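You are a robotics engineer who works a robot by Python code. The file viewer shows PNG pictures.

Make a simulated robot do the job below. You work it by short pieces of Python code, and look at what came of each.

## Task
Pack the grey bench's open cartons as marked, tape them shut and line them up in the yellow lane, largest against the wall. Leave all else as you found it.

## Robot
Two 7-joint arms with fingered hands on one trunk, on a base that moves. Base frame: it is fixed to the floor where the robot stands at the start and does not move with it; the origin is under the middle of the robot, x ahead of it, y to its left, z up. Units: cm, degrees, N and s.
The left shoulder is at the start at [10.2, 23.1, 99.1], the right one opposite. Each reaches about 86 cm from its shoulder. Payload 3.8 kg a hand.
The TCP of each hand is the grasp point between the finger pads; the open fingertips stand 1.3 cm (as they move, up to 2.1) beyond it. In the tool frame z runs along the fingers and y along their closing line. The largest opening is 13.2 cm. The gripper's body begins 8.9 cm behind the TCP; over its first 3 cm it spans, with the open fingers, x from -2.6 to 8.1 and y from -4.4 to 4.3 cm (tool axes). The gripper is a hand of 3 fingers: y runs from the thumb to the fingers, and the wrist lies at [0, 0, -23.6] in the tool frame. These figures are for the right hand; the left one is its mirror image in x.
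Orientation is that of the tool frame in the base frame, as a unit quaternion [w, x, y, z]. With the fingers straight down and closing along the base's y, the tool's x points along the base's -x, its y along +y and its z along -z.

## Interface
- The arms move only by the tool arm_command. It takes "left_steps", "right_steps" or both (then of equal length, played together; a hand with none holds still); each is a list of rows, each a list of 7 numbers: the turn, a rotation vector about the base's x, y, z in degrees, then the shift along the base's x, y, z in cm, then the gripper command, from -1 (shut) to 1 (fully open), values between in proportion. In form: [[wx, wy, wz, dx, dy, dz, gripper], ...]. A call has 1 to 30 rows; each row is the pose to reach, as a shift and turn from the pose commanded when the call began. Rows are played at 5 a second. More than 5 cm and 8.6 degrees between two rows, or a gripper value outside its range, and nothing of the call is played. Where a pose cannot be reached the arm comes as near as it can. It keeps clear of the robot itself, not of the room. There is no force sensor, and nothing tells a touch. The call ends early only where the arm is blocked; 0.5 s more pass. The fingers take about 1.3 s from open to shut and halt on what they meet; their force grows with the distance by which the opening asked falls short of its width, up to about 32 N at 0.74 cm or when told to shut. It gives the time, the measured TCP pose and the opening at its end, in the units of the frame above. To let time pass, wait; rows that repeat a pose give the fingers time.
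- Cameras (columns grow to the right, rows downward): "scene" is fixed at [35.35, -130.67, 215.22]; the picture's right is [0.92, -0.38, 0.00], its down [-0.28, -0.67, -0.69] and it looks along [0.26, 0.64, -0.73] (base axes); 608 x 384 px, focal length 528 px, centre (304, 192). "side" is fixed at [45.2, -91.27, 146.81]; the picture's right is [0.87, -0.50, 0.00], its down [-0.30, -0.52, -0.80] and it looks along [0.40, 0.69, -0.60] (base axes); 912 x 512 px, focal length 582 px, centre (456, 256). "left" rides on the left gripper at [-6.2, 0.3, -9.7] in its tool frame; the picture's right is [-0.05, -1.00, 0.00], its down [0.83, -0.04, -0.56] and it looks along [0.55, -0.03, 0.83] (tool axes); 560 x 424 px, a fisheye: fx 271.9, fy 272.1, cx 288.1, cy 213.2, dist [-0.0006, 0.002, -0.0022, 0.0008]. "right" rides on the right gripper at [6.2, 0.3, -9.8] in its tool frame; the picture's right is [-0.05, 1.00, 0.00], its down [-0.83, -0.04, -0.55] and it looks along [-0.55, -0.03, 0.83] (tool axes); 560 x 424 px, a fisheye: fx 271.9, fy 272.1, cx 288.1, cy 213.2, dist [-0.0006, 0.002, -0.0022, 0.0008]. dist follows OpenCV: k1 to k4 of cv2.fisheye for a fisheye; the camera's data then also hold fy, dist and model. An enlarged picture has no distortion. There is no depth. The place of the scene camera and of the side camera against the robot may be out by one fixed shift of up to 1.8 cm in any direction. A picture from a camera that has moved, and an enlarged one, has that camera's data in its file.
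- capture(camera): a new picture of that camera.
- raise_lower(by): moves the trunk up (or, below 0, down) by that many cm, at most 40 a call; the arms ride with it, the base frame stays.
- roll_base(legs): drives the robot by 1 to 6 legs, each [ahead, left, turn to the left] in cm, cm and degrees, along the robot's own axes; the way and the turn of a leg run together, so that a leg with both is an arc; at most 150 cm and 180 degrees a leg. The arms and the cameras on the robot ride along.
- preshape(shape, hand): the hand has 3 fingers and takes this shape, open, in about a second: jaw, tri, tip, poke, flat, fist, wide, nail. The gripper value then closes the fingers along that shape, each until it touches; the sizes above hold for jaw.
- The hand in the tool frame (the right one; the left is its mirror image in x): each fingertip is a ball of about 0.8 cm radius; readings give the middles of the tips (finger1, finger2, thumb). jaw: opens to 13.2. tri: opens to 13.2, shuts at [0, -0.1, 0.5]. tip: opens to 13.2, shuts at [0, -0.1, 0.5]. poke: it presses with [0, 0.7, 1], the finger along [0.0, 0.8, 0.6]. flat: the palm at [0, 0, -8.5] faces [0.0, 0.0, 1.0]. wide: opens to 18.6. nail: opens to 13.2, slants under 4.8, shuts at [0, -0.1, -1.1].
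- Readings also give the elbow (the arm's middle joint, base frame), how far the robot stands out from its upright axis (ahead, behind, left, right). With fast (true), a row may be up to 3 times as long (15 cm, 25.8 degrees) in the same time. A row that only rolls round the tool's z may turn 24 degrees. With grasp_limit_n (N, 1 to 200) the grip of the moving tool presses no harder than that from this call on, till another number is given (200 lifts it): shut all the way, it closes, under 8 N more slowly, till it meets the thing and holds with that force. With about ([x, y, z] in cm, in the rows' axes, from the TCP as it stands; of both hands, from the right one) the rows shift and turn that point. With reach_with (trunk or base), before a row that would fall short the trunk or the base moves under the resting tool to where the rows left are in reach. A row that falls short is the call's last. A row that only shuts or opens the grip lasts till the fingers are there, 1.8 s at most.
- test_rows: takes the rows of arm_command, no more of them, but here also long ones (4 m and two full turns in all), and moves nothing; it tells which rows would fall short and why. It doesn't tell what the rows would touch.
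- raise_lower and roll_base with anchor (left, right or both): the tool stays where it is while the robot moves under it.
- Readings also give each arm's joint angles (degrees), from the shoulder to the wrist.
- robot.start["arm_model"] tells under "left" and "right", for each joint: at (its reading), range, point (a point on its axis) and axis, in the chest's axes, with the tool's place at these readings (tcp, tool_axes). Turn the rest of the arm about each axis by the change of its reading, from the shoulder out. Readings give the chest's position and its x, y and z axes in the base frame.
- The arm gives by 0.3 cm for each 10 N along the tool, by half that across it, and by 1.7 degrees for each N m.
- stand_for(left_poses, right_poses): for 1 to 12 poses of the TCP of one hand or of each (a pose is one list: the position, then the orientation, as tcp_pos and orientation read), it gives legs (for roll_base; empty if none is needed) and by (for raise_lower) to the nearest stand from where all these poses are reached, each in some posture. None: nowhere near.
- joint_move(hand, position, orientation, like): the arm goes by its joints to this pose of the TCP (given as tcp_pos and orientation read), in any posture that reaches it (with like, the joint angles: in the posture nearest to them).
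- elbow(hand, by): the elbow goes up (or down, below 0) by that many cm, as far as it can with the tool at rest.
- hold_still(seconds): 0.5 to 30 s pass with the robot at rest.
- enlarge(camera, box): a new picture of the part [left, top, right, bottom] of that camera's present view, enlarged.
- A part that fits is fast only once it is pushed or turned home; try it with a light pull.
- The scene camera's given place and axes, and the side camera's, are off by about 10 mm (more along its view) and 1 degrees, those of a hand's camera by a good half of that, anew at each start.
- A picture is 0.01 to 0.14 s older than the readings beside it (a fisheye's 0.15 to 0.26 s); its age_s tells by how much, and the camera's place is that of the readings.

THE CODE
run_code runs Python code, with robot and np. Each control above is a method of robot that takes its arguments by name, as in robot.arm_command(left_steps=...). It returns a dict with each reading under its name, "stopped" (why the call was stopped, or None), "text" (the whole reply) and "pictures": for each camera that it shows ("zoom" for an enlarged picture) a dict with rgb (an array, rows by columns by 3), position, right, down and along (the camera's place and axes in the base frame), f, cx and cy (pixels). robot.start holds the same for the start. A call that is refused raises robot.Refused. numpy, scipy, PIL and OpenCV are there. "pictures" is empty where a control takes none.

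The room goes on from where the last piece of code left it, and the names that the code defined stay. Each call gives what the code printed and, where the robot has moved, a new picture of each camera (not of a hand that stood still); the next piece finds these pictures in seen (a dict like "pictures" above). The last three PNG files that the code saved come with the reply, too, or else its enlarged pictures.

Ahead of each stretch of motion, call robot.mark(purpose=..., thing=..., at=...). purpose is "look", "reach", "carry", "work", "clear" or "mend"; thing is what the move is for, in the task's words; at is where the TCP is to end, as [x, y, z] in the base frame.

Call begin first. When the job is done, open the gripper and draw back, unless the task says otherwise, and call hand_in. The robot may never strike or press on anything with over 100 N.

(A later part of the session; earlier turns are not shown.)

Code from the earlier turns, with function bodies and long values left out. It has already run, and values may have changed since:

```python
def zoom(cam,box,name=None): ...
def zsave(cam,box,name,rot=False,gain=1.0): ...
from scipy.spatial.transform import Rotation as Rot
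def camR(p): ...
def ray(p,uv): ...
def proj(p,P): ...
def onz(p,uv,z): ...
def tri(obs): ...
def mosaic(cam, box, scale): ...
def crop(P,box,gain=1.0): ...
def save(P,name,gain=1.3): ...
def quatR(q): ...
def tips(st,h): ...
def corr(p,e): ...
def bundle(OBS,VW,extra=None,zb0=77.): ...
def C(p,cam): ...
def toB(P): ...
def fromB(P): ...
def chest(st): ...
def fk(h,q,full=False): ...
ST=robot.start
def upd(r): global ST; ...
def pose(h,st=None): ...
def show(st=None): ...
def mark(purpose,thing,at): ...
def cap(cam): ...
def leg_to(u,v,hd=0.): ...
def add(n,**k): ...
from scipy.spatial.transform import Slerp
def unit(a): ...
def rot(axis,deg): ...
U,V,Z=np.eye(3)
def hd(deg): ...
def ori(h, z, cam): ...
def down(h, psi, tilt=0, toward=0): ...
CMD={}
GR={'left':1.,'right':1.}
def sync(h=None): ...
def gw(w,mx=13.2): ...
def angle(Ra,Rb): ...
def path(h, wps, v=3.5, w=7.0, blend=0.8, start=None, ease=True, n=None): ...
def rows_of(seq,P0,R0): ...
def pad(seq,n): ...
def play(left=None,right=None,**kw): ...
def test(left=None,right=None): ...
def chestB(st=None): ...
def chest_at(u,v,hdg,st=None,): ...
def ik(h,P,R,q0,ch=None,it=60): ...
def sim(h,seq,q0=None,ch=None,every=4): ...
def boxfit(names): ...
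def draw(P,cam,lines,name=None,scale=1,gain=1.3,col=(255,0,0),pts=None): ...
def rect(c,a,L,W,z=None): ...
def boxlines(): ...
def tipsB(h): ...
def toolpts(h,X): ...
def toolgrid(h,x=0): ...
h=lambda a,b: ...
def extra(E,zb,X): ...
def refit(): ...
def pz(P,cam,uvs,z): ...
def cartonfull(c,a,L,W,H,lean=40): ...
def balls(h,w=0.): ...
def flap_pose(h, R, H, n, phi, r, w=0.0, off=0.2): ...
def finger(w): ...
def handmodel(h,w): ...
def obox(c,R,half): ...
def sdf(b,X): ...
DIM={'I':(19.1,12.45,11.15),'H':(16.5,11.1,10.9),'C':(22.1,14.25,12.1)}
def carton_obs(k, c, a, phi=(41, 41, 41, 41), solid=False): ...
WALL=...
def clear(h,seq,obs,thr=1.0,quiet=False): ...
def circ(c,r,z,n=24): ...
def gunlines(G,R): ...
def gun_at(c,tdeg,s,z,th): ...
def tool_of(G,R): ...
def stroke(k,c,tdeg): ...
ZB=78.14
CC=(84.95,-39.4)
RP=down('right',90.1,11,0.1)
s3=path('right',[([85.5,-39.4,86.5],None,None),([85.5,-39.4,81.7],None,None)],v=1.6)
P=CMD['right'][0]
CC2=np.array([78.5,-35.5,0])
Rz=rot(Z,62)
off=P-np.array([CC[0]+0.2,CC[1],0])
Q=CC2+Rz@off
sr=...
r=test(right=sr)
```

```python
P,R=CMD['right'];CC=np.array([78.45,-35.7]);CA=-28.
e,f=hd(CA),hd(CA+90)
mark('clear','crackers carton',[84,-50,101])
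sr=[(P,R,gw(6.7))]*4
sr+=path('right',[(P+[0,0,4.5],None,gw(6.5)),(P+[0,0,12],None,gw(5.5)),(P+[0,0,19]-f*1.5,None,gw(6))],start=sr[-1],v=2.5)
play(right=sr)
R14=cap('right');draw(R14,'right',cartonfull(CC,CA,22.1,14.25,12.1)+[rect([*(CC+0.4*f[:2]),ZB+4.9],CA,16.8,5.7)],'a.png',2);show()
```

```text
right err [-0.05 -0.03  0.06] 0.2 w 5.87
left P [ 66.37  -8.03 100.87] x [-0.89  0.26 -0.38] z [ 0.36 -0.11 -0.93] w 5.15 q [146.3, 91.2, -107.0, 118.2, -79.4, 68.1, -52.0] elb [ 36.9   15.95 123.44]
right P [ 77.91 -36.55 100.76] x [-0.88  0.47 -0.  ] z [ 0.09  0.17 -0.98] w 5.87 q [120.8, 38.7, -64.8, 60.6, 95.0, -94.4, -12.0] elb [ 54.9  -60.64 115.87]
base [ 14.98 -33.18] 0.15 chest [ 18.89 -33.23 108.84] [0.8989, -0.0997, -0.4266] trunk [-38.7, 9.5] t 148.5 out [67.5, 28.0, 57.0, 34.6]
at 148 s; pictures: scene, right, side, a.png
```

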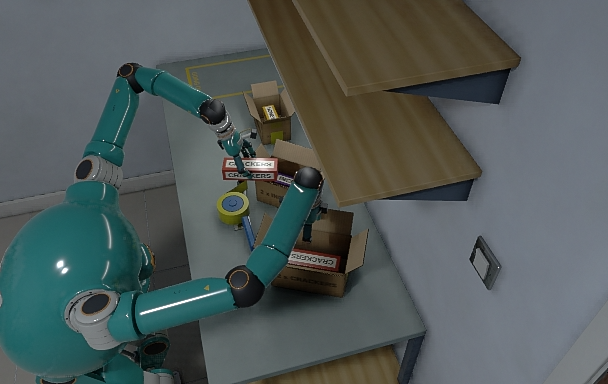

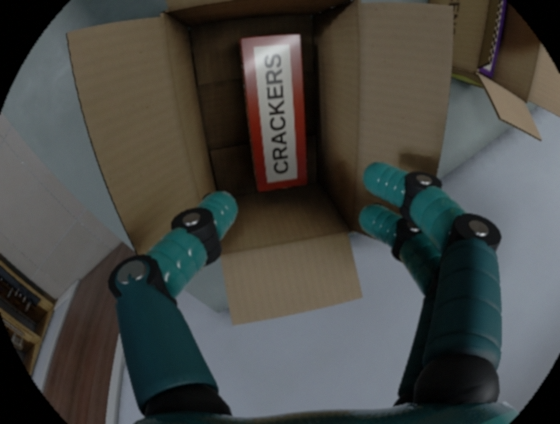

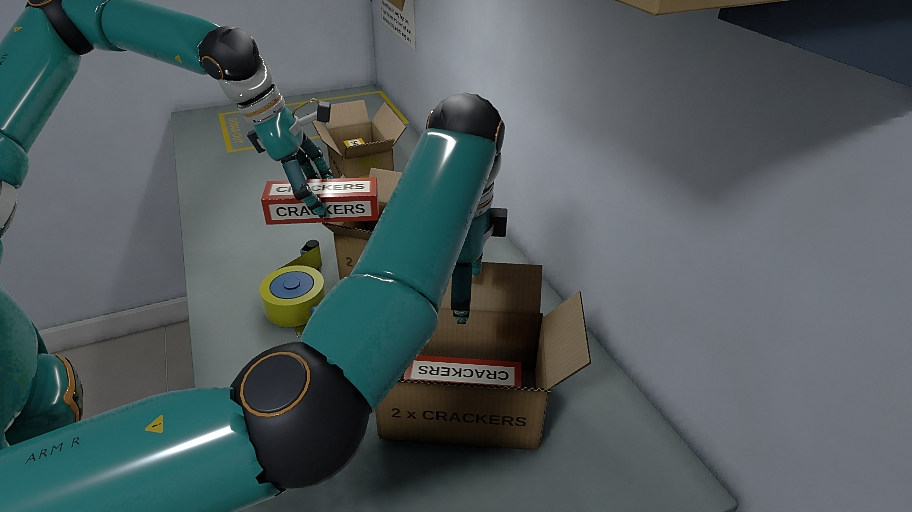

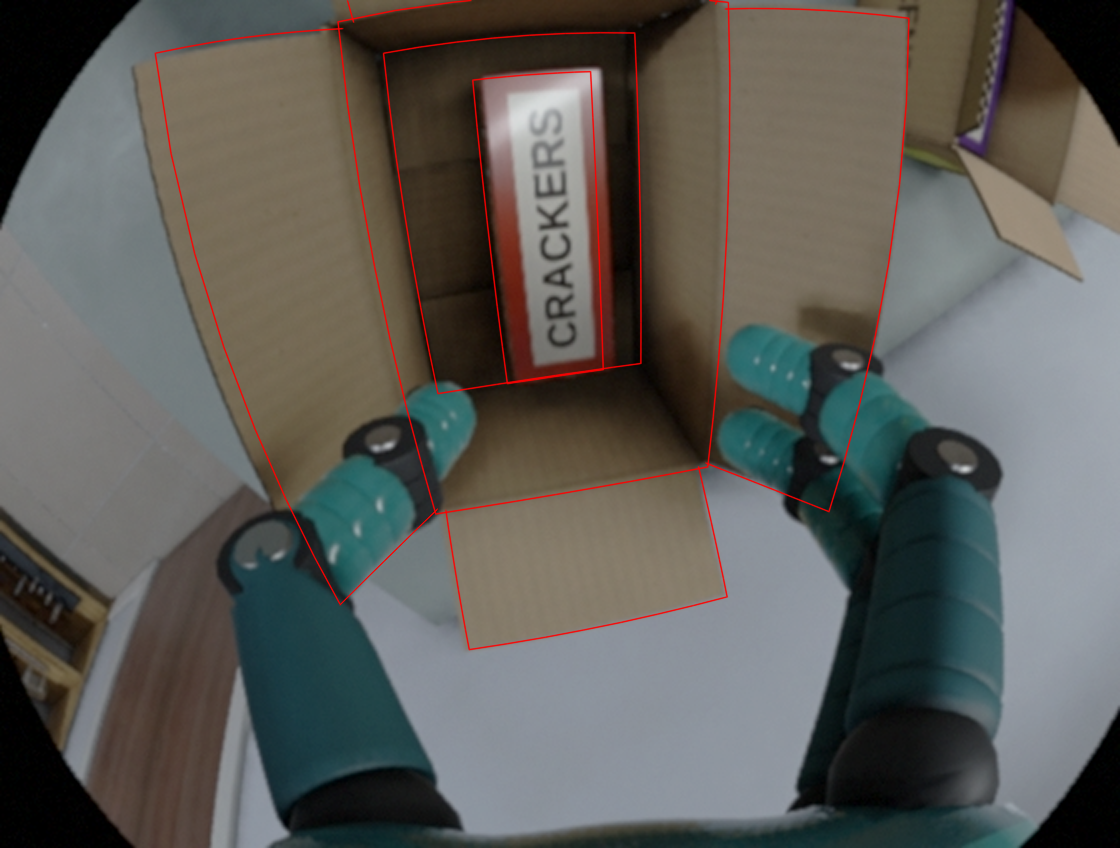

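```python
def flapframe(k,c,a,i):
    L,W,H=DIM[k];e,f=hd(a),hd(a+90);n,t,dist=((e,f,L/2),(-e,f,L/2),(f,e,W/2),(-f,e,W/2))[i]
    return np.array([c[0],c[1],ZB+H])+n*(dist-.15),n,t
def fold_pose(h,R,w,k,c,a,i,phi,r,lat=0.,digit=('f1tip','f2tip','thtip'),gap=0.):
    H,n,t=flapframe(k,c,a,i);p=np.radians(phi);d=n*np.sin(p)+Z*np.cos(p);m=n*np.cos(p)-Z*np.sin(p)
    nm,X,rr=handmodel(h,w);X=X@R.T
    D=np.array([X[nm.index(x)] for x in digit]);kk=np.exp(-(D@m-(D@m).min())/0.4);b=(D*kk[:,None]).sum(0)/kk.sum()
    P=H+d*r+t*lat+m*0.95-b
    ph=[None]*4;ph[i]=phi;ob=carton_obs(k,c,a,ph)[k+'flap%d'%i]
    pre=tuple(x[:2] for x in digit)
    sel=np.array([x[:2] in pre for x in nm])
    P=P+m*2.5
    for _ in range(30):
        dd=(sdf(ob,P+X[sel])-rr[sel]).min()-gap
        P=P-m*np.clip(dd,-1,0.5)
    return P
def lean(h,toward,beta,up=True):
    # fingers point to heading 'toward', beta from the vertical; camera on the upper (or lower) side
    return down(h,toward if up else toward+180,beta,toward)
W0=9.6
def rpose0(phi,r,lat,beta,gap=0.):
    R=lean('right',CA+90,beta);return fold_pose('right',R,W0,'C',CC,CA,0,phi,r,lat,('f1tip','f2tip'),gap),R,gw(W0)
pre=rpose0(41,6.0,-1.5,52,1.5);print(pre[0])
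OB={**WALL,**carton_obs('I',(79.9,-2.9),-40),**carton_obs('C',CC,CA)}
sr=path('right',[(np.array([80,-52,103]),lean('right',CA+90,45),gw(W0))],w=8)
RL=down('left',CA,22,CA);PL=np.array([*(CC+0.45*f[:2]),85.85])
sl=path('left',[([69,-16,101.5],None,None),([*(PL[:2]-1.5*e[:2]),101],RL,None),(PL+[0,0,7],None,None),(PL,None,None)],v=2.8)
sl=[(*CMD['left'],-1)]*5+sl
clear('left',[(p,r,gw(5.2)) for p,r,g in sl],OB,1.5);clear('right',sr,OB,2);sim('right',sr)
print(len(sl),len(sr))
r=test(left=sl,right=sr)
if 'every row' in r['text']:
    mark('carry','far crackers box',PL);play(left=sl,right=sr);show()
```

```text
[ 89.34 -44.38  90.33]
left clearance {'Cwall2': (0.13, 22, 'f2pip'), 'Cflap2': (0.19, 21, 'f2pip'), 'Cwall3': (1.03, 22, 'thpip'), 'Cflap3': (1.08, 22, 'thpip')}
right clearance {}
0 [ 78.  -36.9 100.8] [120  40 -64  61  96 -94 -10] err 0.0 0.0 elb [ 55. -61. 116.] reach 56.4
4 [ 78.7 -41.8 101.5] [114  50 -59  66 102 -89  11] err 0.0 0.0 elb [ 54. -67. 114.] reach 55.3
8 [ 79.3 -46.7 102.2] [106  61 -54  73 108 -80  33] err 0.0 0.0 elb [ 51. -74. 112.] reach 53.4
12 [ 79.9 -51.6 102.9] [ 98  72 -50  81 112 -68  57] err 0.0 0.0 elb [ 47. -79. 111.] reach 51.0
13 [ 80. -52. 103.] [ 98  72 -50  82 113 -67  59] err 0.0 0.0 elb [ 46. -80. 111.] reach 50.8
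23 14
every row is in reach
left fingertips at the last pose, as now bent (base frame): [[77.3, -41.8, 85.9], [75.5, -40.5, 85.0], [72.5, -46.8, 85.5]]
right fingertips at the last pose, as now bent (base frame): [[77.5, -61.7, 103.5], [76.5, -63.1, 101.9], [70.8, -58.2, 102.8]]
left err [-0.04 -0.08  0.3 ] 0.2 w 5.14
right err [ 0.04 -0.13  0.29] 0.2 w 9.57
left P [ 78.63 -35.38  86.15] x [-0.82  0.44 -0.38] z [ 0.33 -0.18 -0.93] w 5.14 q [128.6, 36.5, -105.9, 78.2, -82.5, 50.5, -48.7] elb [ 54.95  -8.   118.05]
right P [ 80.04 -52.13 103.29] x [0.33 0.63 0.71] z [ 0.33  0.62 -0.71] w 9.57 q [99.1, 73.0, -52.0, 81.7, 113.7, -66.1, 58.6] elb [ 46.29 -79.66 111.74]
base [ 14.98 -33.18] 0.15 chest [ 18.77 -33.24 108.71] [0.8983, -0.0997, -0.4279] trunk [-38.7, 9.5] t 153.5 out [71.7, 28.0, 32.9, 53.4]
at 154 s; pictures: scene, right, left, side
```

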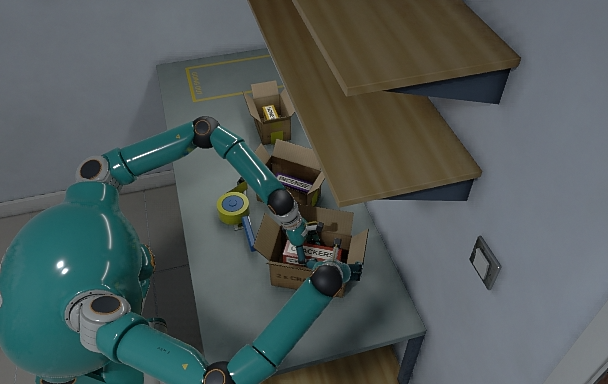

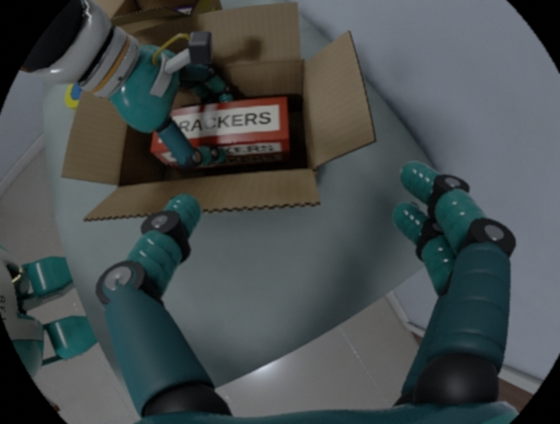

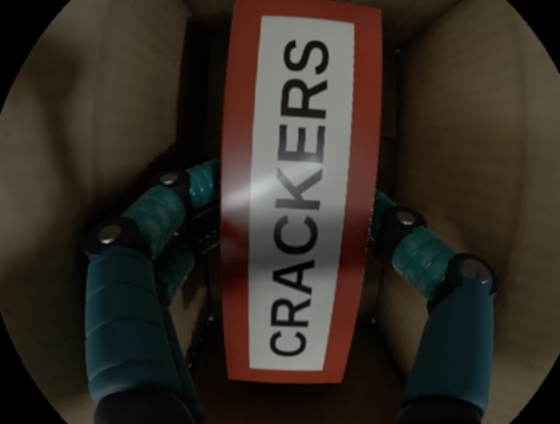

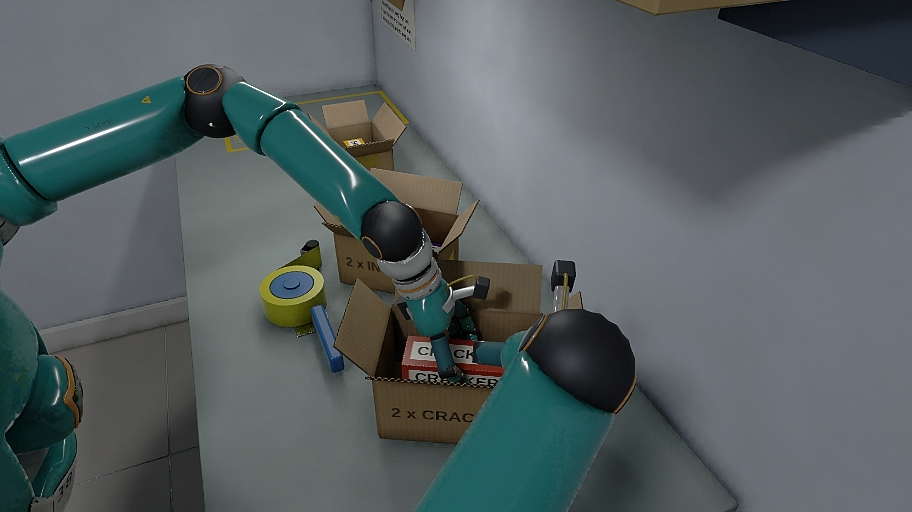

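```python
def fold_pose(h,R,w,k,c,a,i,phi,r,lat=0.,digit=('f1tip','f2tip','thtip'),gap=0.):
    H,n,t=flapframe(k,c,a,i);p=np.radians(phi);d=n*np.sin(p)+Z*np.cos(p);m=n*np.cos(p)-Z*np.sin(p)
    nm,X,rr=handmodel(h,w);X=X@R.T
    D=np.array([X[nm.index(x)] for x in digit]);kk=np.exp(-(D@(m+0.5*d)-(D@(m+0.5*d)).min())/0.4);b=(D*kk[:,None]).sum(0)/kk.sum()
    P=H+d*r+t*lat+m*0.95-b
    ph=[None]*4;ph[i]=phi;ob=carton_obs(k,c,a,ph)[k+'flap%d'%i]
    pre=tuple(x[:2] for x in digit)
    sel=np.array([x[:2] in pre for x in nm])
    mv=n if phi>0 else m
    P=P+mv*(3+gap)
    for _ in range(25):
        dd=(sdf(ob,P+X[sel])-rr[sel]).min()-gap
        P=P-mv*np.clip(dd,-1,0.4)
    return P
def rel(P,c=None,a=None):
    c=CC if c is None else c;a=CA if a is None else a
    d=np.array(P)-[c[0],c[1],0];return np.array([d@hd(a),d@hd(a+90),d[2]])
def shortfold(k,c,a,W0):
    F=DIM[k][1]/2
    ph0=[41,30,18,6,-8,-22,-38,-54,-68,-80,-90,-95,-95,-95]
    ph1=[41,30,18,6,-6,-18,-28,-38,-48,-60,-72,-84,-92,-95]
    # the left flap leads in the last part: swap so that flap 1 is down before the thumb arrives
    ph0,ph1=ph1,ph0
    SR=[];SL=[]
    for j,(p0,p1) in enumerate(zip(ph0,ph1)):
        R=lean('right',a+90,np.interp(p0,[-95,-20,41],[32,45,52]))
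        SR.append((fold_pose('right',R,W0,k,c,a,0,p0,np.interp(p0,[0,41],[F-1.5,F-0.6]),np.interp(p0,[-95,0],[-2.6,-1]),('f1tip','f2tip')),R,gw(W0)))
        R=lean('left',a,np.interp(p1,[-95,0,41],[45,55,60]))
        SL.append((fold_pose('left',R,0.3,k,c,a,1,p1,np.interp(p1,[-95,0,41],[F-2.8,F-1.6,F-0.6]),np.interp(p1,[-95,0],[2.2,0.3])),R,gw(0.3)))
    R=SR[0][1];pr=(fold_pose('right',R,W0,k,c,a,0,41,F-0.6,-1,('f1tip','f2tip'),1.2),R,gw(W0))
    R=SL[0][1];pl=(fold_pose('left',R,0.3,k,c,a,1,41,F-0.6,0.3,gap=1.2),R,gw(0.3))
    return pr,pl,SR,SL,ph0,ph1
pr,pl,SR,SL,ph0,ph1=shortfold('C',CC,CA,W0)
print(rel(pr[0]),rel(pl[0]))
for a_,b_,p,q in zip(SR,SL,ph0,ph1): print(p,rel(a_[0]),q,rel(b_[0]))
OI=carton_obs('I',(79.9,-2.9),-40)
obs=lambda i:{**WALL,**OI,**carton_obs('C',CC,CA,(ph0[i],ph1[i],41,44))}
clear('right',SR,obs,2);clear('left',SL,obs,2)
def handdist(sl,sr):
    best=(99,)
    for i,(a_,b_) in enumerate(zip(sl,sr)):
        n1,X1,r1=handmodel('left',(a_[2]+1)*6.6);n2,X2,r2=handmodel('right',(b_[2]+1)*6.6)
        D=np.linalg.norm((a_[0]+X1@a_[1].T)[:,None]-(b_[0]+X2@b_[1].T)[None],axis=2)-r1[:,None]-r2[None]
        j=np.unravel_index(D.argmin(),D.shape)
        if D[j]<best[0]: best=(round(float(D[j]),2),i,n1[j[0]],n2[j[1]])
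    return best
print(handdist(SL,SR))
P,R=CMD['left'];P=P+[0,0,0.15]
sl=[(P,R,gw(6.7))]*3
sl+=path('left',[(P+[0,0,4]-e*0.8,None,None),(P+[0,0,14]-e*5,None,gw(3)),(pl[0]+[0,0,6.5]-e*1.5,pl[1],gw(0.3)),pl],start=sl[-1],v=3,w=7)
sr=path('right',[(pr[0]+[0,0,6]+e*0.5,pr[1],None),pr],v=2.5)
sr=[(*CMD['right'],GR['right'])]*(len(sl)-len(sr))+sr
OB={**WALL,**OI,**carton_obs('C',CC,CA,(41,41,41,44))}
clear('left',sl,OB,1.5);clear('right',sr,OB,1.5);print(handdist(sl,sr))
sim('left',sl+SL,every=6);sim('right',sr+SR,every=6);test(left=sl+SL,right=sr+SR);
```

```text
[12.03 -1.8  94.29] [-18.47  -0.49  93.85]
41 [10.64 -1.8  94.29] 41 [-17.01  -0.49  93.85]
30 [ 9.7  -1.49 95.37] 30 [-15.98  -0.41  94.58]
18 [ 8.41 -1.08 96.31] 18 [-14.79  -0.29  95.16]
6 [ 6.96 -0.79 96.81] 6 [-13.56  -0.13  95.57]
-6 [ 5.67 -0.74 97.02] -8 [-12.04   0.14  96.05]
-18 [ 4.48 -0.86 97.02] -22 [-10.31   0.34  96.31]
-28 [ 3.51 -0.97 96.8 ] -38 [-8.38  0.46 95.8 ]
-38 [ 2.6 -1.1 96.4] -54 [-7.24  0.63 94.99]
-48 [ 1.77 -1.23 95.84] -68 [-6.55  0.83 94.05]
-60 [ 0.91 -1.39 94.99] -80 [-6.19  1.04 93.15]
-72 [ 0.25 -1.56 93.97] -90 [-6.05  1.22 92.38]
-84 [-0.19 -1.74 92.84] -95 [-6.03  1.32 92.  ]
-92 [-0.36 -1.88 92.04] -95 [-6.03  1.32 92.  ]
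-95 [-0.39 -1.93 91.74] -95 [-6.03  1.32 92.  ]
right clearance {'Cflap0': (-0.0, 13, 'f2tip'), 'Cflap1': (0.57, 13, 'thtip'), 'Cflap3': (1.8, 0, 'dummy')}
left clearance {'Cflap1': (-0.0, 13, 'f2tip')}
(-1.11, 12, 'thdip', 'thdist')
left clearance {'Cflap1': (1.2, 17, 'f1tip'), 'Cwall2': (-0.44, 0, 'f2dip'), 'Cflap2': (-0.38, 4, 'f2dip'), 'Cwall3': (0.46, 0, 'thdip'), 'Cflap3': (0.54, 4, 'thdip')}
right clearance {'Cflap0': (1.2, 17, 'f2pip')}
(10.43, 6, 'thpip', 'thtip')
0 [ 78.7 -35.3  86. ] [ 128   36 -106   78  -82   51  -49] err 0.0 0.0 elb [ 55.  -8. 118.] reach 52.0
6 [ 76.2 -34.   94.6] [ 137   43 -103   85  -78   58  -49] err 0.0 0.0 elb [ 53.  -5. 123.] reach 49.7
12 [ 65.  -28.8 100.2] [ 146   69 -107  136 -123   52   -2] err 0.0 0.0 elb [ 45.   7. 127.] reach 29.0
14 [ 61.2 -27.   99.5] [ 170   58 -142  144 -159   43   40] err 2.1 2.9 elb [ 41.   1. 135.] reach 24.9
15 [ 61.2 -27.1  97.3] [ 166   54 -142  144 -164   48   45] err 2.4 3.5 elb [ 43.  -0. 134.] reach 24.9
16 [ 61.7 -27.4  94.8] [ 152   58 -132  144 -164   56   36] err 2.1 2.8 elb [ 47.   2. 129.] reach 24.9
17 [ 61.9 -27.5  93.8] [ 145   61 -126  144 -164   59   31] err 1.9 2.5 elb [ 48.   4. 126.] reach 24.9
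18 [ 63.2 -28.1  93.8] [ 138   63 -119  144 -164   61   26] err 0.8 1.0 elb [ 49.   5. 123.] reach 24.9
24 [ 71.3 -31.4  95.8] [ 147   56 -121  124 -140   42   13] err 0.0 0.0 elb [ 48.   1. 127.] reach 34.4
30 [ 73.7 -31.7  92. ] [ 146   50 -124  115 -132   34    7] err 0.0 0.0 elb [ 50.  -2. 127.] reach 38.5
31 [ 73.7 -31.7  92. ] [ 146   50 -124  115 -132   34    7] err 0.0 0.0 elb [ 50.  -2. 127.] reach 38.5
0 [ 80. -52. 103.] [ 99  73 -52  81 114 -66  58] err 0.0 0.0 elb [ 46. -80. 112.] reach 50.9
6 [ 80. -52. 103.] [ 99  73 -52  81 114 -66  58] err 0.0 0.0 elb [ 46. -80. 112.] reach 50.9
12 [ 85.5 -46.4 101.3] [101  60 -53  69 111 -62  55] err 0.0 0.0 elb [ 51. -74. 110.] reach 54.5
18 [ 87.  -42.3  94.3] [ 96  54 -55  67 109 -53  52] err 0.0 0.0 elb [ 52. -72. 106.] reach 55.0
24 [ 81.1 -38.2  96.8] [103  57 -62  83 101 -56  74] err 0.0 0.0 elb [ 52. -73. 110.] reach 50.4
30 [ 77.3 -37.2  92. ] [105  56 -68  88  95 -61  83] err 0.0 0.0 elb [ 52. -71. 110.] reach 48.7
31 [ 77.2 -37.2  91.7] [106  55 -68  88  95 -61  83] err 0.0 0.0 elb [ 52. -71. 110.] reach 48.7
left hand would fall short: row 14, 15, 16, 17, 18 (row 14: joint 4 at its end (1 is at the shoulder); short by 1.7 cm and 4.0 degrees; another posture of the arm reaches the last pose; with reach_with the robot looks for a place from which the rows are in reach)
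left fingertips at the last pose, as now bent (base frame): [[72.7, -37.6, 92.5], [71.4, -36.6, 90.8], [68.1, -42.7, 91.8]]
right fingertips at the last pose, as now bent (base frame): [[78.0, -47.6, 91.9], [76.7, -49.2, 90.7], [68.0, -42.2, 91.5]]
at 154 s; pictures: scene, side
```

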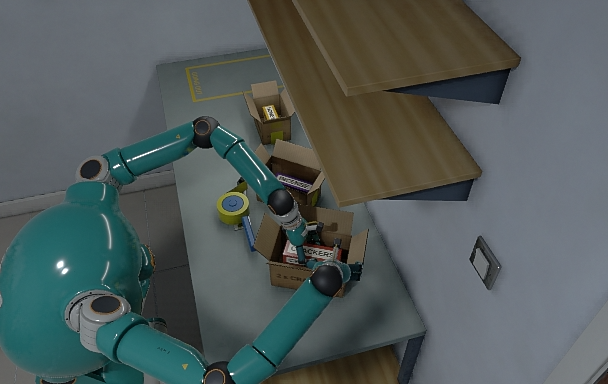

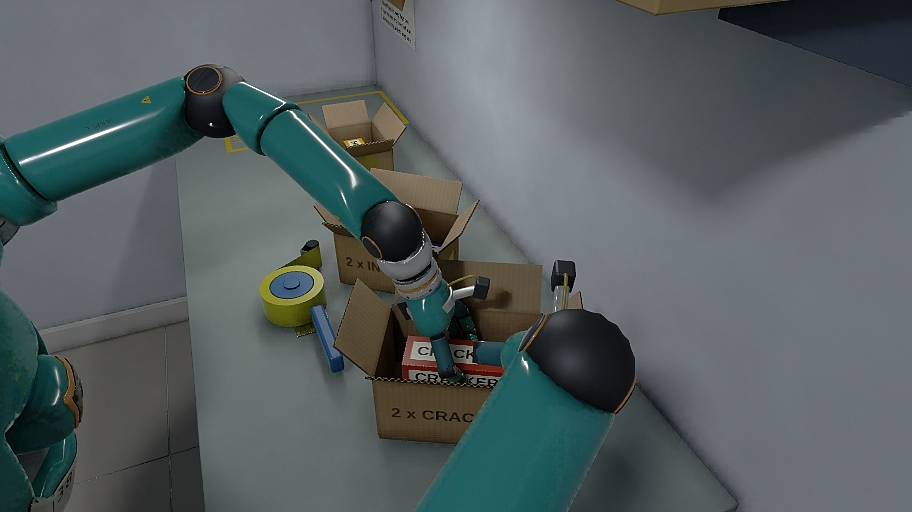

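```python
def shortfold(k,c,a,W0,yawL=-42):
    F=DIM[k][1]/2
    ph1=[41,30,18,6,-8,-22,-38,-54,-68,-80,-90,-95,-95,-95]
    ph0=[41,30,18,6,-6,-18,-28,-38,-48,-60,-72,-84,-92,-95]
    SR=[];SL=[]
    for j,(p0,p1) in enumerate(zip(ph0,ph1)):
        R=lean('right',a+90,np.interp(p0,[-95,-20,41],[32,45,52]))
        SR.append((fold_pose('right',R,W0,k,c,a,0,p0,np.interp(p0,[0,41],[F-1.5,F-0.6]),np.interp(p0,[-95,0],[-2.9,-0.6]),('f1tip','f2tip')),R,gw(W0)))
        R=lean('left',a+yawL,np.interp(p1,[-95,0,41],[45,52,55]))
        SL.append((fold_pose('left',R,0.3,k,c,a,1,p1,np.interp(p1,[-95,0,41],[F-2.8,F-1.6,F-0.6]),np.interp(p1,[-95,0],[2.6,0.2])),R,gw(0.3)))
    R=SR[0][1];pr=(fold_pose('right',R,W0,k,c,a,0,41,F-0.6,-0.6,('f1tip','f2tip'),1.2),R,gw(W0))
    R=SL[0][1];pl=(fold_pose('left',R,0.3,k,c,a,1,41,F-0.6,0.2,gap=1.2),R,gw(0.3))
    return pr,pl,SR,SL,ph0,ph1
pr,pl,SR,SL,ph0,ph1=shortfold('C',CC,CA,W0)
print(rel(pr[0]),rel(pl[0]))
for a_,b_,p,q in zip(SR,SL,ph0,ph1): print(p,rel(a_[0]),q,rel(b_[0]))
clear('right',SR,obs,2);clear('left',SL,obs,2);print(handdist(SL,SR))
P,R=CMD['left'];P=P+[0,0,0.2]-f*0.3
sl=[(P,R,gw(6.6))]*3
sl+=path('left',[(P+[0,0,4]-e*0.8,None,None),(P+[0,0,14]-e*4,None,gw(3)),(pl[0]+[0,0,6]-e*1.2,pl[1],gw(0.3)),pl],start=sl[-1],v=3,w=7)
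sr=path('right',[(pr[0]+[0,0,6]+e*0.5,pr[1],None),pr],v=2.5)
sr=[(*CMD['right'],GR['right'])]*(len(sl)-len(sr))+sr
clear('left',sl,OB,1.5);clear('right',sr,OB,1.5);print(handdist(sl,sr))
sim('left',sl+SL,every=6);r=test(left=sl+SL,right=sr+SR)
if 'every row' in r['text']:
    mark('reach','end flaps of the crackers carton',pl[0]);play(left=sl,right=sr);show()
    Ls=cartonfull(CC,CA,22.1,14.25,12.1)
    draw(cap('left'),'left',Ls,'a.png',2,pts=tipsB('left'));draw(cap('right'),'right',Ls,'b.png',2,pts=tipsB('right'))
```

```text
[12.11 -1.4  94.29] [-19.55   0.21  93.87]
41 [10.64 -1.4  94.29] 41 [-18.34   0.21  93.87]
30 [ 9.7  -1.09 95.37] 30 [-17.28   0.19  94.57]
18 [ 8.41 -0.68 96.31] 18 [-15.97   0.14  95.15]
6 [ 6.96 -0.39 96.81] 6 [-14.57  -0.01  95.65]
-6 [ 5.67 -0.38 97.02] -8 [-12.55  -0.12  96.33]
-18 [ 4.48 -0.59 97.02] -22 [-10.61  -0.01  96.53]
-28 [ 3.51 -0.78 96.8 ] -38 [-8.92  0.29 95.95]
-38 [ 2.6  -0.98 96.4 ] -54 [-7.86  0.69 95.06]
-48 [ 1.77 -1.18 95.84] -68 [-7.2   1.08 94.08]
-60 [ 0.91 -1.43 94.99] -80 [-6.83  1.47 93.17]
-72 [ 0.25 -1.69 93.97] -90 [-6.64  1.85 92.38]
-84 [-0.19 -1.96 92.84] -95 [-6.59  2.06 91.98]
-92 [-0.36 -2.16 92.04] -95 [-6.59  2.06 91.98]
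-95 [-0.39 -2.23 91.74] -95 [-6.59  2.06 91.98]
right clearance {'Cflap0': (-0.0, 13, 'f2tip'), 'Cflap1': (0.57, 13, 'thtip'), 'Cflap3': (1.7, 0, 'dummy')}
left clearance {'Cflap1': (-0.0, 13, 'f2tip'), 'Cwall2': (1.31, 11, 'f2dip'), 'Cflap2': (0.84, 13, 'f2pip')}
(1.16, 9, 'f1tip', 'thtip')
left clearance {'Cflap1': (1.2, 18, 'f1dip'), 'Cwall2': (-0.1, 0, 'f1dip'), 'Cflap2': (-0.05, 4, 'f2dip'), 'Cwall3': (0.2, 0, 'thdip'), 'Cflap3': (0.38, 4, 'thdip')}
right clearance {'Cflap0': (1.2, 18, 'f2prox')}
(9.88, 6, 'thpip', 'thtip')
0 [ 78.5 -35.6  86. ] [ 129   36 -106   78  -82   51  -49] err 0.0 0.0 elb [ 55.  -8. 118.] reach 52.0
6 [ 76.3 -34.4  95.4] [ 137   43 -102   84  -77   59  -50] err 0.0 0.0 elb [ 53.  -6. 123.] reach 50.0
12 [ 66.5 -29.1  99.9] [136  74 -98 121 -85  38 -63] err 0.0 0.0 elb [ 45.  10. 123.] reach 35.8
18 [ 61.3 -26.3  93.9] [ 117   87  -99  131  -76   16 -102] err 0.0 0.0 elb [ 41.  16. 117.] reach 31.4
24 [ 69.1 -30.7  96.5] [ 121   73  -93  112  -66   27 -106] err 0.0 0.0 elb [ 47.  11. 118.] reach 39.7
30 [ 73.6 -30.8  92. ] [ 117   65  -93   99  -63   32 -113] err 0.0 0.0 elb [ 50.   8. 116.] reach 44.8
32 [ 73.6 -30.8  92. ] [ 117   65  -93   99  -63   32 -113] err 0.0 0.0 elb [ 50.   8. 116.] reach 44.8
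every row is in reach
left fingertips at the last pose, as now bent (base frame): [[73.3, -39.2, 92.5], [73.0, -37.6, 90.8], [66.5, -39.9, 91.8]]
right fingertips at the last pose, as now bent (base frame): [[77.8, -47.9, 91.9], [76.5, -49.5, 90.7], [67.8, -42.4, 91.5]]
left err [-0.06 -0.14  0.01] 0.2 w 0.18
right err [ 0.16 -0.04 -0.08] 0.2 w 9.57
left P [ 61.23 -26.48  93.88] x [-0.2   0.54 -0.82] z [ 0.28 -0.77 -0.58] w 0.18 q [114.7, 87.1, -96.3, 130.6, -77.5, 16.4, -101.4] elb [ 40.83  16.59 116.91]
right P [ 88.64 -42.67  94.21] x [0.29 0.54 0.79] z [ 0.37  0.69 -0.62] w 9.57 q [96.5, 50.7, -53.8, 60.2, 109.8, -55.2, 48.0] elb [ 52.51 -70.52 106.07]
base [ 14.98 -33.18] 0.15 chest [ 18.75 -33.36 109.03] [0.8997, -0.0998, -0.4249] trunk [-38.7, 9.5] t 158.4 out [80.2, 28.0, 57.1, 44.6]
at 158 s; pictures: scene, right, left, side, a.png, b.png
```

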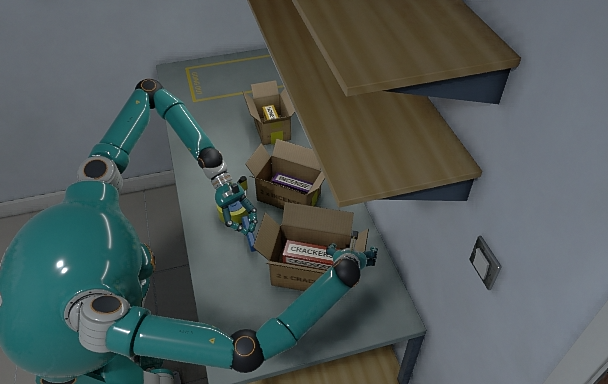

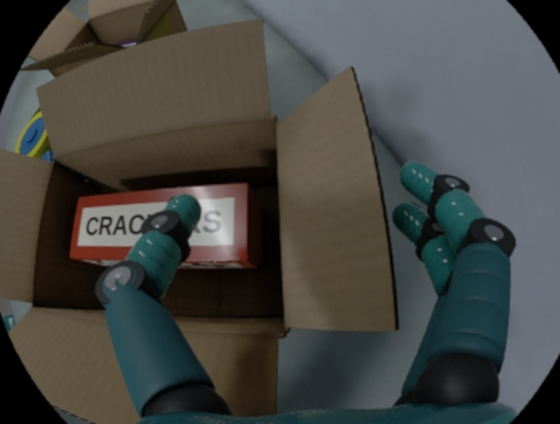

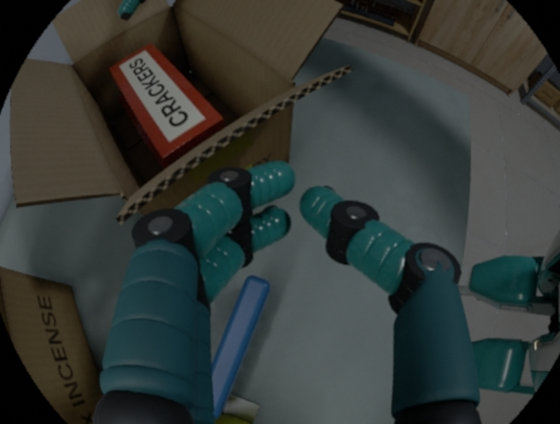

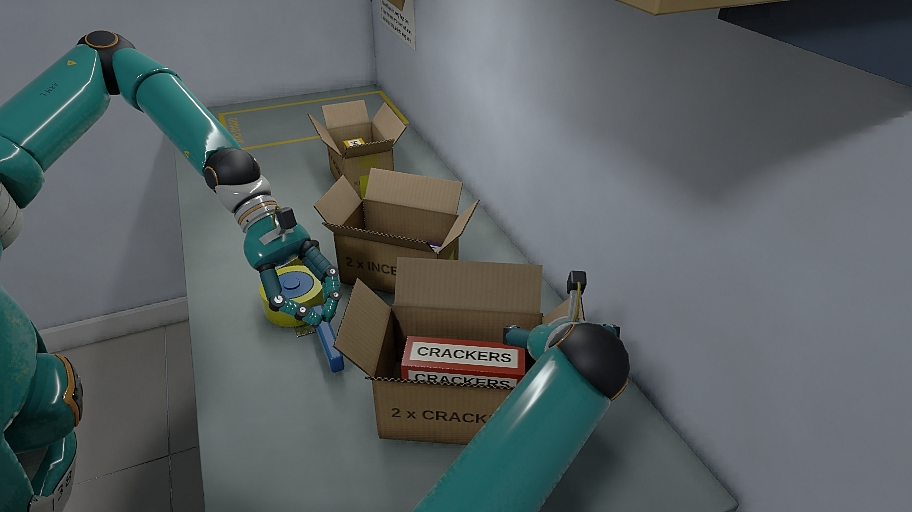

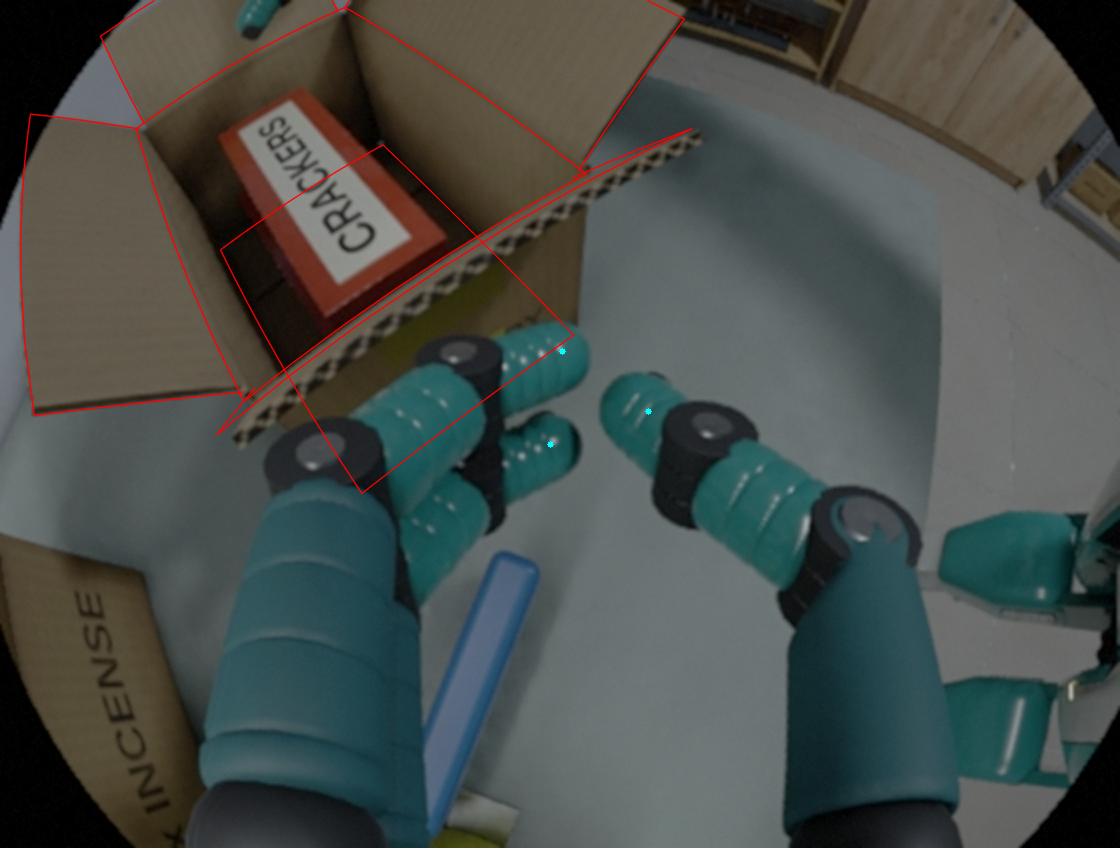

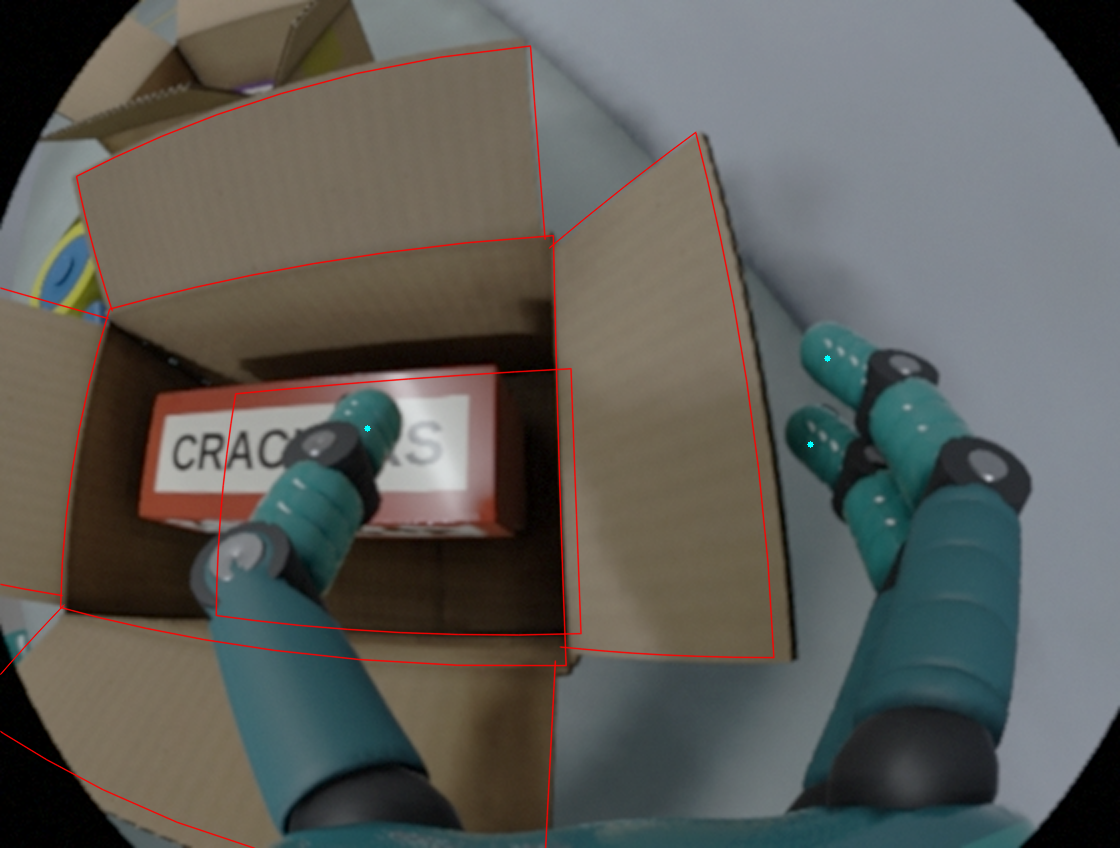

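```python
_fp=fold_pose
def fold_pose2(h,R,w,k,c,a,i,phi,r,lat=0.,digit=('f1tip','f2tip','thtip'),gap=0.):
    P=_fp(h,R,w,k,c,a,i,phi,r,0.,digit,gap)
    H,n,t=flapframe(k,c,a,i);nm,X,rr=handmodel(h,w);X=P+X@R.T
    ph=[None]*4;ph[i]=phi;ob=carton_obs(k,c,a,ph)[k+'flap%d'%i]
    d=sdf(ob,X)-rr;kk=np.exp(-(d-d.min())/0.25)*np.array([x[:2] in tuple(y[:2] for y in digit) for x in nm])
    l=(((X-H)@t)*kk).sum()/kk.sum()
    return P+t*(lat-l)
def shortfold(k,c,a,W0,yawL=-42):
    F=DIM[k][1]/2
    ph1=[41,30,18,6,-8,-22,-38,-54,-68,-80,-90,-95,-95,-95]
    ph0=[41,30,18,6,-6,-18,-28,-38,-48,-60,-72,-84,-92,-95]
    SR=[];SL=[]
    for j,(p0,p1) in enumerate(zip(ph0,ph1)):
        R=lean('right',a+90,np.interp(p0,[-95,-20,41],[32,45,52]))
        SR.append((fold_pose2('right',R,W0,k,c,a,0,p0,np.interp(p0,[0,41],[F-1.5,F-0.6]),np.interp(p0,[-95,-15],[-2.9,-0.6]),('f1tip','f2tip')),R,gw(W0)))
        R=lean('left',a+yawL,np.interp(p1,[-95,0,41],[45,52,55]))
        SL.append((fold_pose2('left',R,0.3,k,c,a,1,p1,np.interp(p1,[-95,0,41],[F-2.8,F-1.6,F-0.6]),np.interp(p1,[-95,-20],[2.6,0.6])),R,gw(0.3)))
    pr=(SR[0][0]+hd(a)*1.4,*SR[0][1:]);pl=(SL[0][0]-hd(a)*1.4,*SL[0][1:])
    return pr,pl,SR,SL,ph0,ph1
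pr,pl,SR,SL,ph0,ph1=shortfold('C',CC,CA,W0)
for a_,b_,p,q in zip(SR,SL,ph0,ph1): print(p,rel(a_[0]),q,rel(b_[0]))
clear('right',SR,obs,2);clear('left',SL,obs,2);print(handdist(SL,SR))
def dense(seq,start,k=2):
    out=[];p=start
    for q in seq:
        for j in range(1,k+1):
            x=j/k;out.append((p[0]+(q[0]-p[0])*x,Slerp([0,1],Rot.from_matrix([p[1],q[1]]))(x).as_matrix(),p[2]+(q[2]-p[2])*x))
        p=q
    return out
def cur(h): return (*CMD[h],GR[h])
mark('work','end flaps of the crackers carton',SL[-1][0])
play(left=dense(SL[:5],cur('left')),right=dense(SR[:5],cur('right')));show()
def cartonlines(k,c,a,phi):
    L,W,H=DIM[k];out=[rect([c[0],c[1],ZB+H],a,L,W),rect([c[0],c[1],ZB],a,L,W)];F=W/2-0.12
    for i,p in enumerate(phi):
        if p is None: continue
        Hh,n,t=flapframe(k,c,a,i);ln=(W/2-.55,W/2-.55,L/2-.3,L/2-.3)[i];d=(n*np.sin(np.radians(p))+Z*np.cos(np.radians(p)))*F
        out.append([Hh+t*ln,Hh+t*ln+d,Hh-t*ln+d,Hh-t*ln])
    return out
draw(zoom('side',[300,230,640,470]),'side',cartonlines('C',CC,CA,(-6,-8,41,44)),'a.png');
```

```text
41 [10.64  1.07 94.29] 41 [-18.34  -1.42  93.87]
30 [ 9.7  -0.46 95.37] 30 [-17.28  -1.46  94.57]
18 [ 8.41 -1.08 96.31] 18 [-15.97  -1.44  95.15]
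6 [ 6.96 -0.93 96.81] 6 [-14.57  -1.31  95.65]
-6 [ 5.67 -0.52 97.02] -8 [-12.55  -0.77  96.33]
-18 [ 4.48 -0.31 97.02] -22 [-10.61  -0.54  96.53]
-28 [ 3.51 -0.49 96.8 ] -38 [-8.92 -0.46 95.95]
-38 [ 2.6 -0.7 96.4] -54 [-7.86  0.06 95.06]
-48 [ 1.77 -0.95 95.84] -68 [-7.2   0.58 94.08]
-60 [ 0.91 -1.24 94.99] -80 [-6.83  0.99 93.17]
-72 [ 0.25 -1.55 93.97] -90 [-6.64  1.33 92.38]
-84 [-0.19 -1.85 92.84] -95 [-6.59  1.5  91.98]
-92 [-0.36 -2.05 92.04] -95 [-6.59  1.5  91.98]
-95 [-0.39 -2.12 91.74] -95 [-6.59  1.5  91.98]
right clearance {'Cflap0': (-0.0, 13, 'f2tip'), 'Cflap1': (0.57, 13, 'thtip')}
left clearance {'Cflap1': (-0.0, 13, 'f2tip'), 'Cwall2': (1.72, 11, 'f2dip'), 'Cflap2': (1.26, 11, 'f2pip')}
(0.56, 9, 'f1tip', 'thtip')
left err [ 0.07 -0.13 -0.08] 0.4 w 0.26
right err [ 0.1  -0.08  0.08] 0.4 w 9.6
left P [ 67.08 -30.62  96.25] x [-0.22  0.58 -0.78] z [ 0.26 -0.74 -0.62] w 0.26 q [120.1, 75.3, -93.0, 117.1, -71.0, 25.0, -101.0] elb [ 45.9   11.84 117.49]
right P [ 83.31 -38.89  97.1 ] x [0.33 0.61 0.72] z [ 0.34  0.64 -0.69] w 9.6 q [102.4, 56.2, -60.3, 78.0, 102.8, -54.6, 68.4] elb [ 52.05 -72.16 109.32]
base [ 14.99 -33.18] 0.15 chest [ 18.84 -33.29 108.71] [0.8977, -0.0995, -0.4293] trunk [-38.7, 9.5] t 160.9 out [74.9, 28.0, 52.5, 46.2]
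at 161 s; pictures: scene, right, left, side, a.png
```

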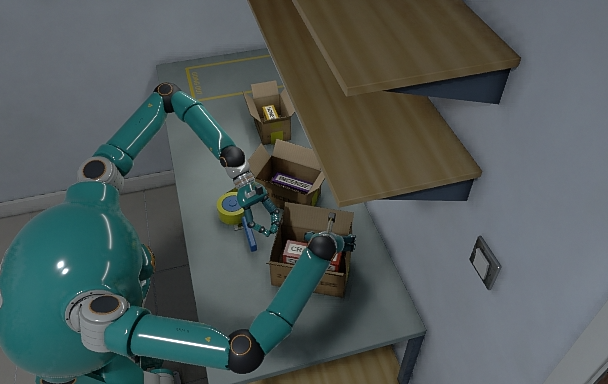

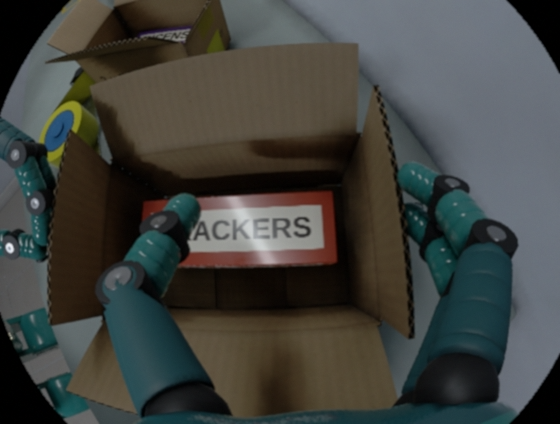

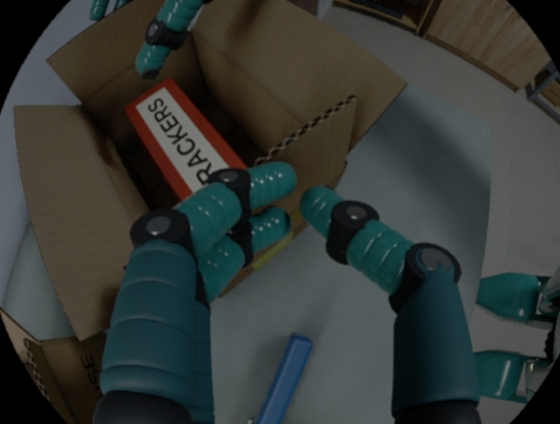

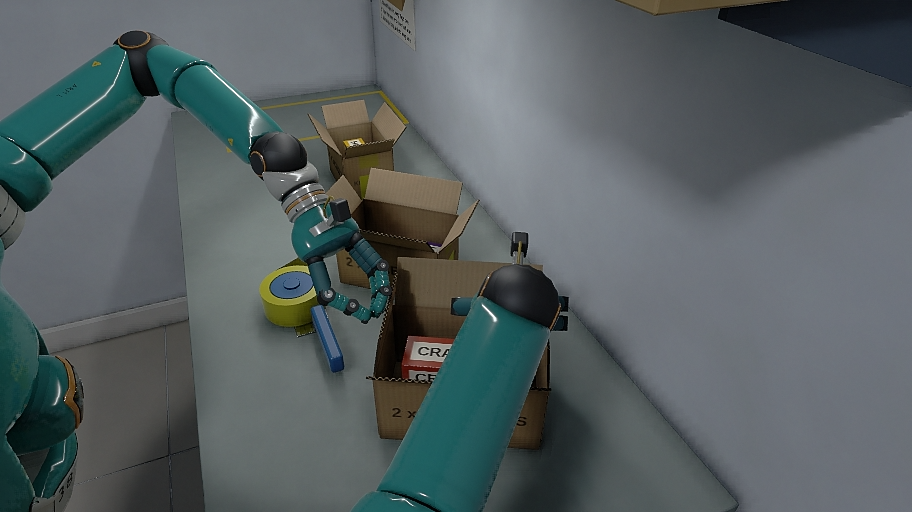

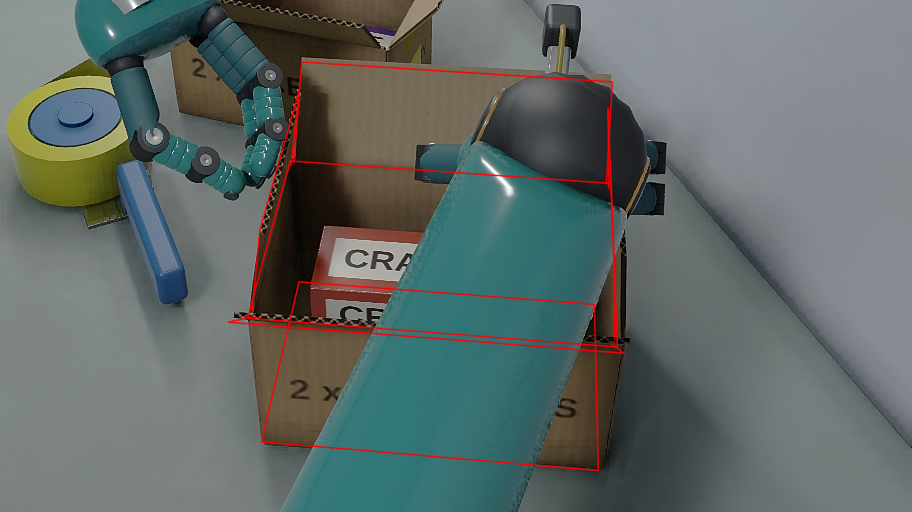

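```python
SL2=[(p+f*min(1.0,0.3*j),r,g) for j,(p,r,g) in enumerate(SL[5:])];SR2=[(p-f*min(0.6,0.2*j),r,g) for j,(p,r,g) in enumerate(SR[5:])]
print(handdist(SL2,SR2));clear('left',SL2,lambda i:obs(i+5),1.5)
play(left=dense(SL2,cur('left'),1),right=dense(SR2,cur('right'),1));show()
draw(zoom('side',[300,230,640,470]),'side',cartonlines('C',CC,CA,(-95,-95,41,44)),'a.png');
```

```text
(1.74, 3, 'f1tip', 'thtip')
left clearance {'Cflap1': (-0.0, 8, 'f2tip'), 'Cwall2': (1.04, 8, 'f2dip'), 'Cflap2': (0.51, 8, 'f2pip')}
left err [-0.04 -0.15  0.23] 0.2 w 0.28
right err [-0.01 -0.    0.16] 0.3 w 9.44
left P [ 73.76 -30.55  92.21] x [-0.24  0.66 -0.71] z [ 0.24 -0.67 -0.71] w 0.28 q [115.2, 65.1, -90.2, 98.7, -64.2, 33.8, -113.3] elb [ 50.18   8.06 114.73]
right P [ 76.82 -37.93  91.9 ] x [0.39 0.75 0.53] z [ 0.25  0.47 -0.85] w 9.44 q [105.4, 56.9, -68.4, 89.9, 94.6, -60.8, 83.9] elb [ 52.39 -72.13 110.41]
base [ 14.98 -33.18] 0.15 chest [ 18.76 -33.25 108.72] [0.8984, -0.0997, -0.4277] trunk [-38.7, 9.5] t 163.2 out [68.7, 28.0, 48.9, 45.5]
at 163 s; pictures: scene, right, left, side, a.png
```

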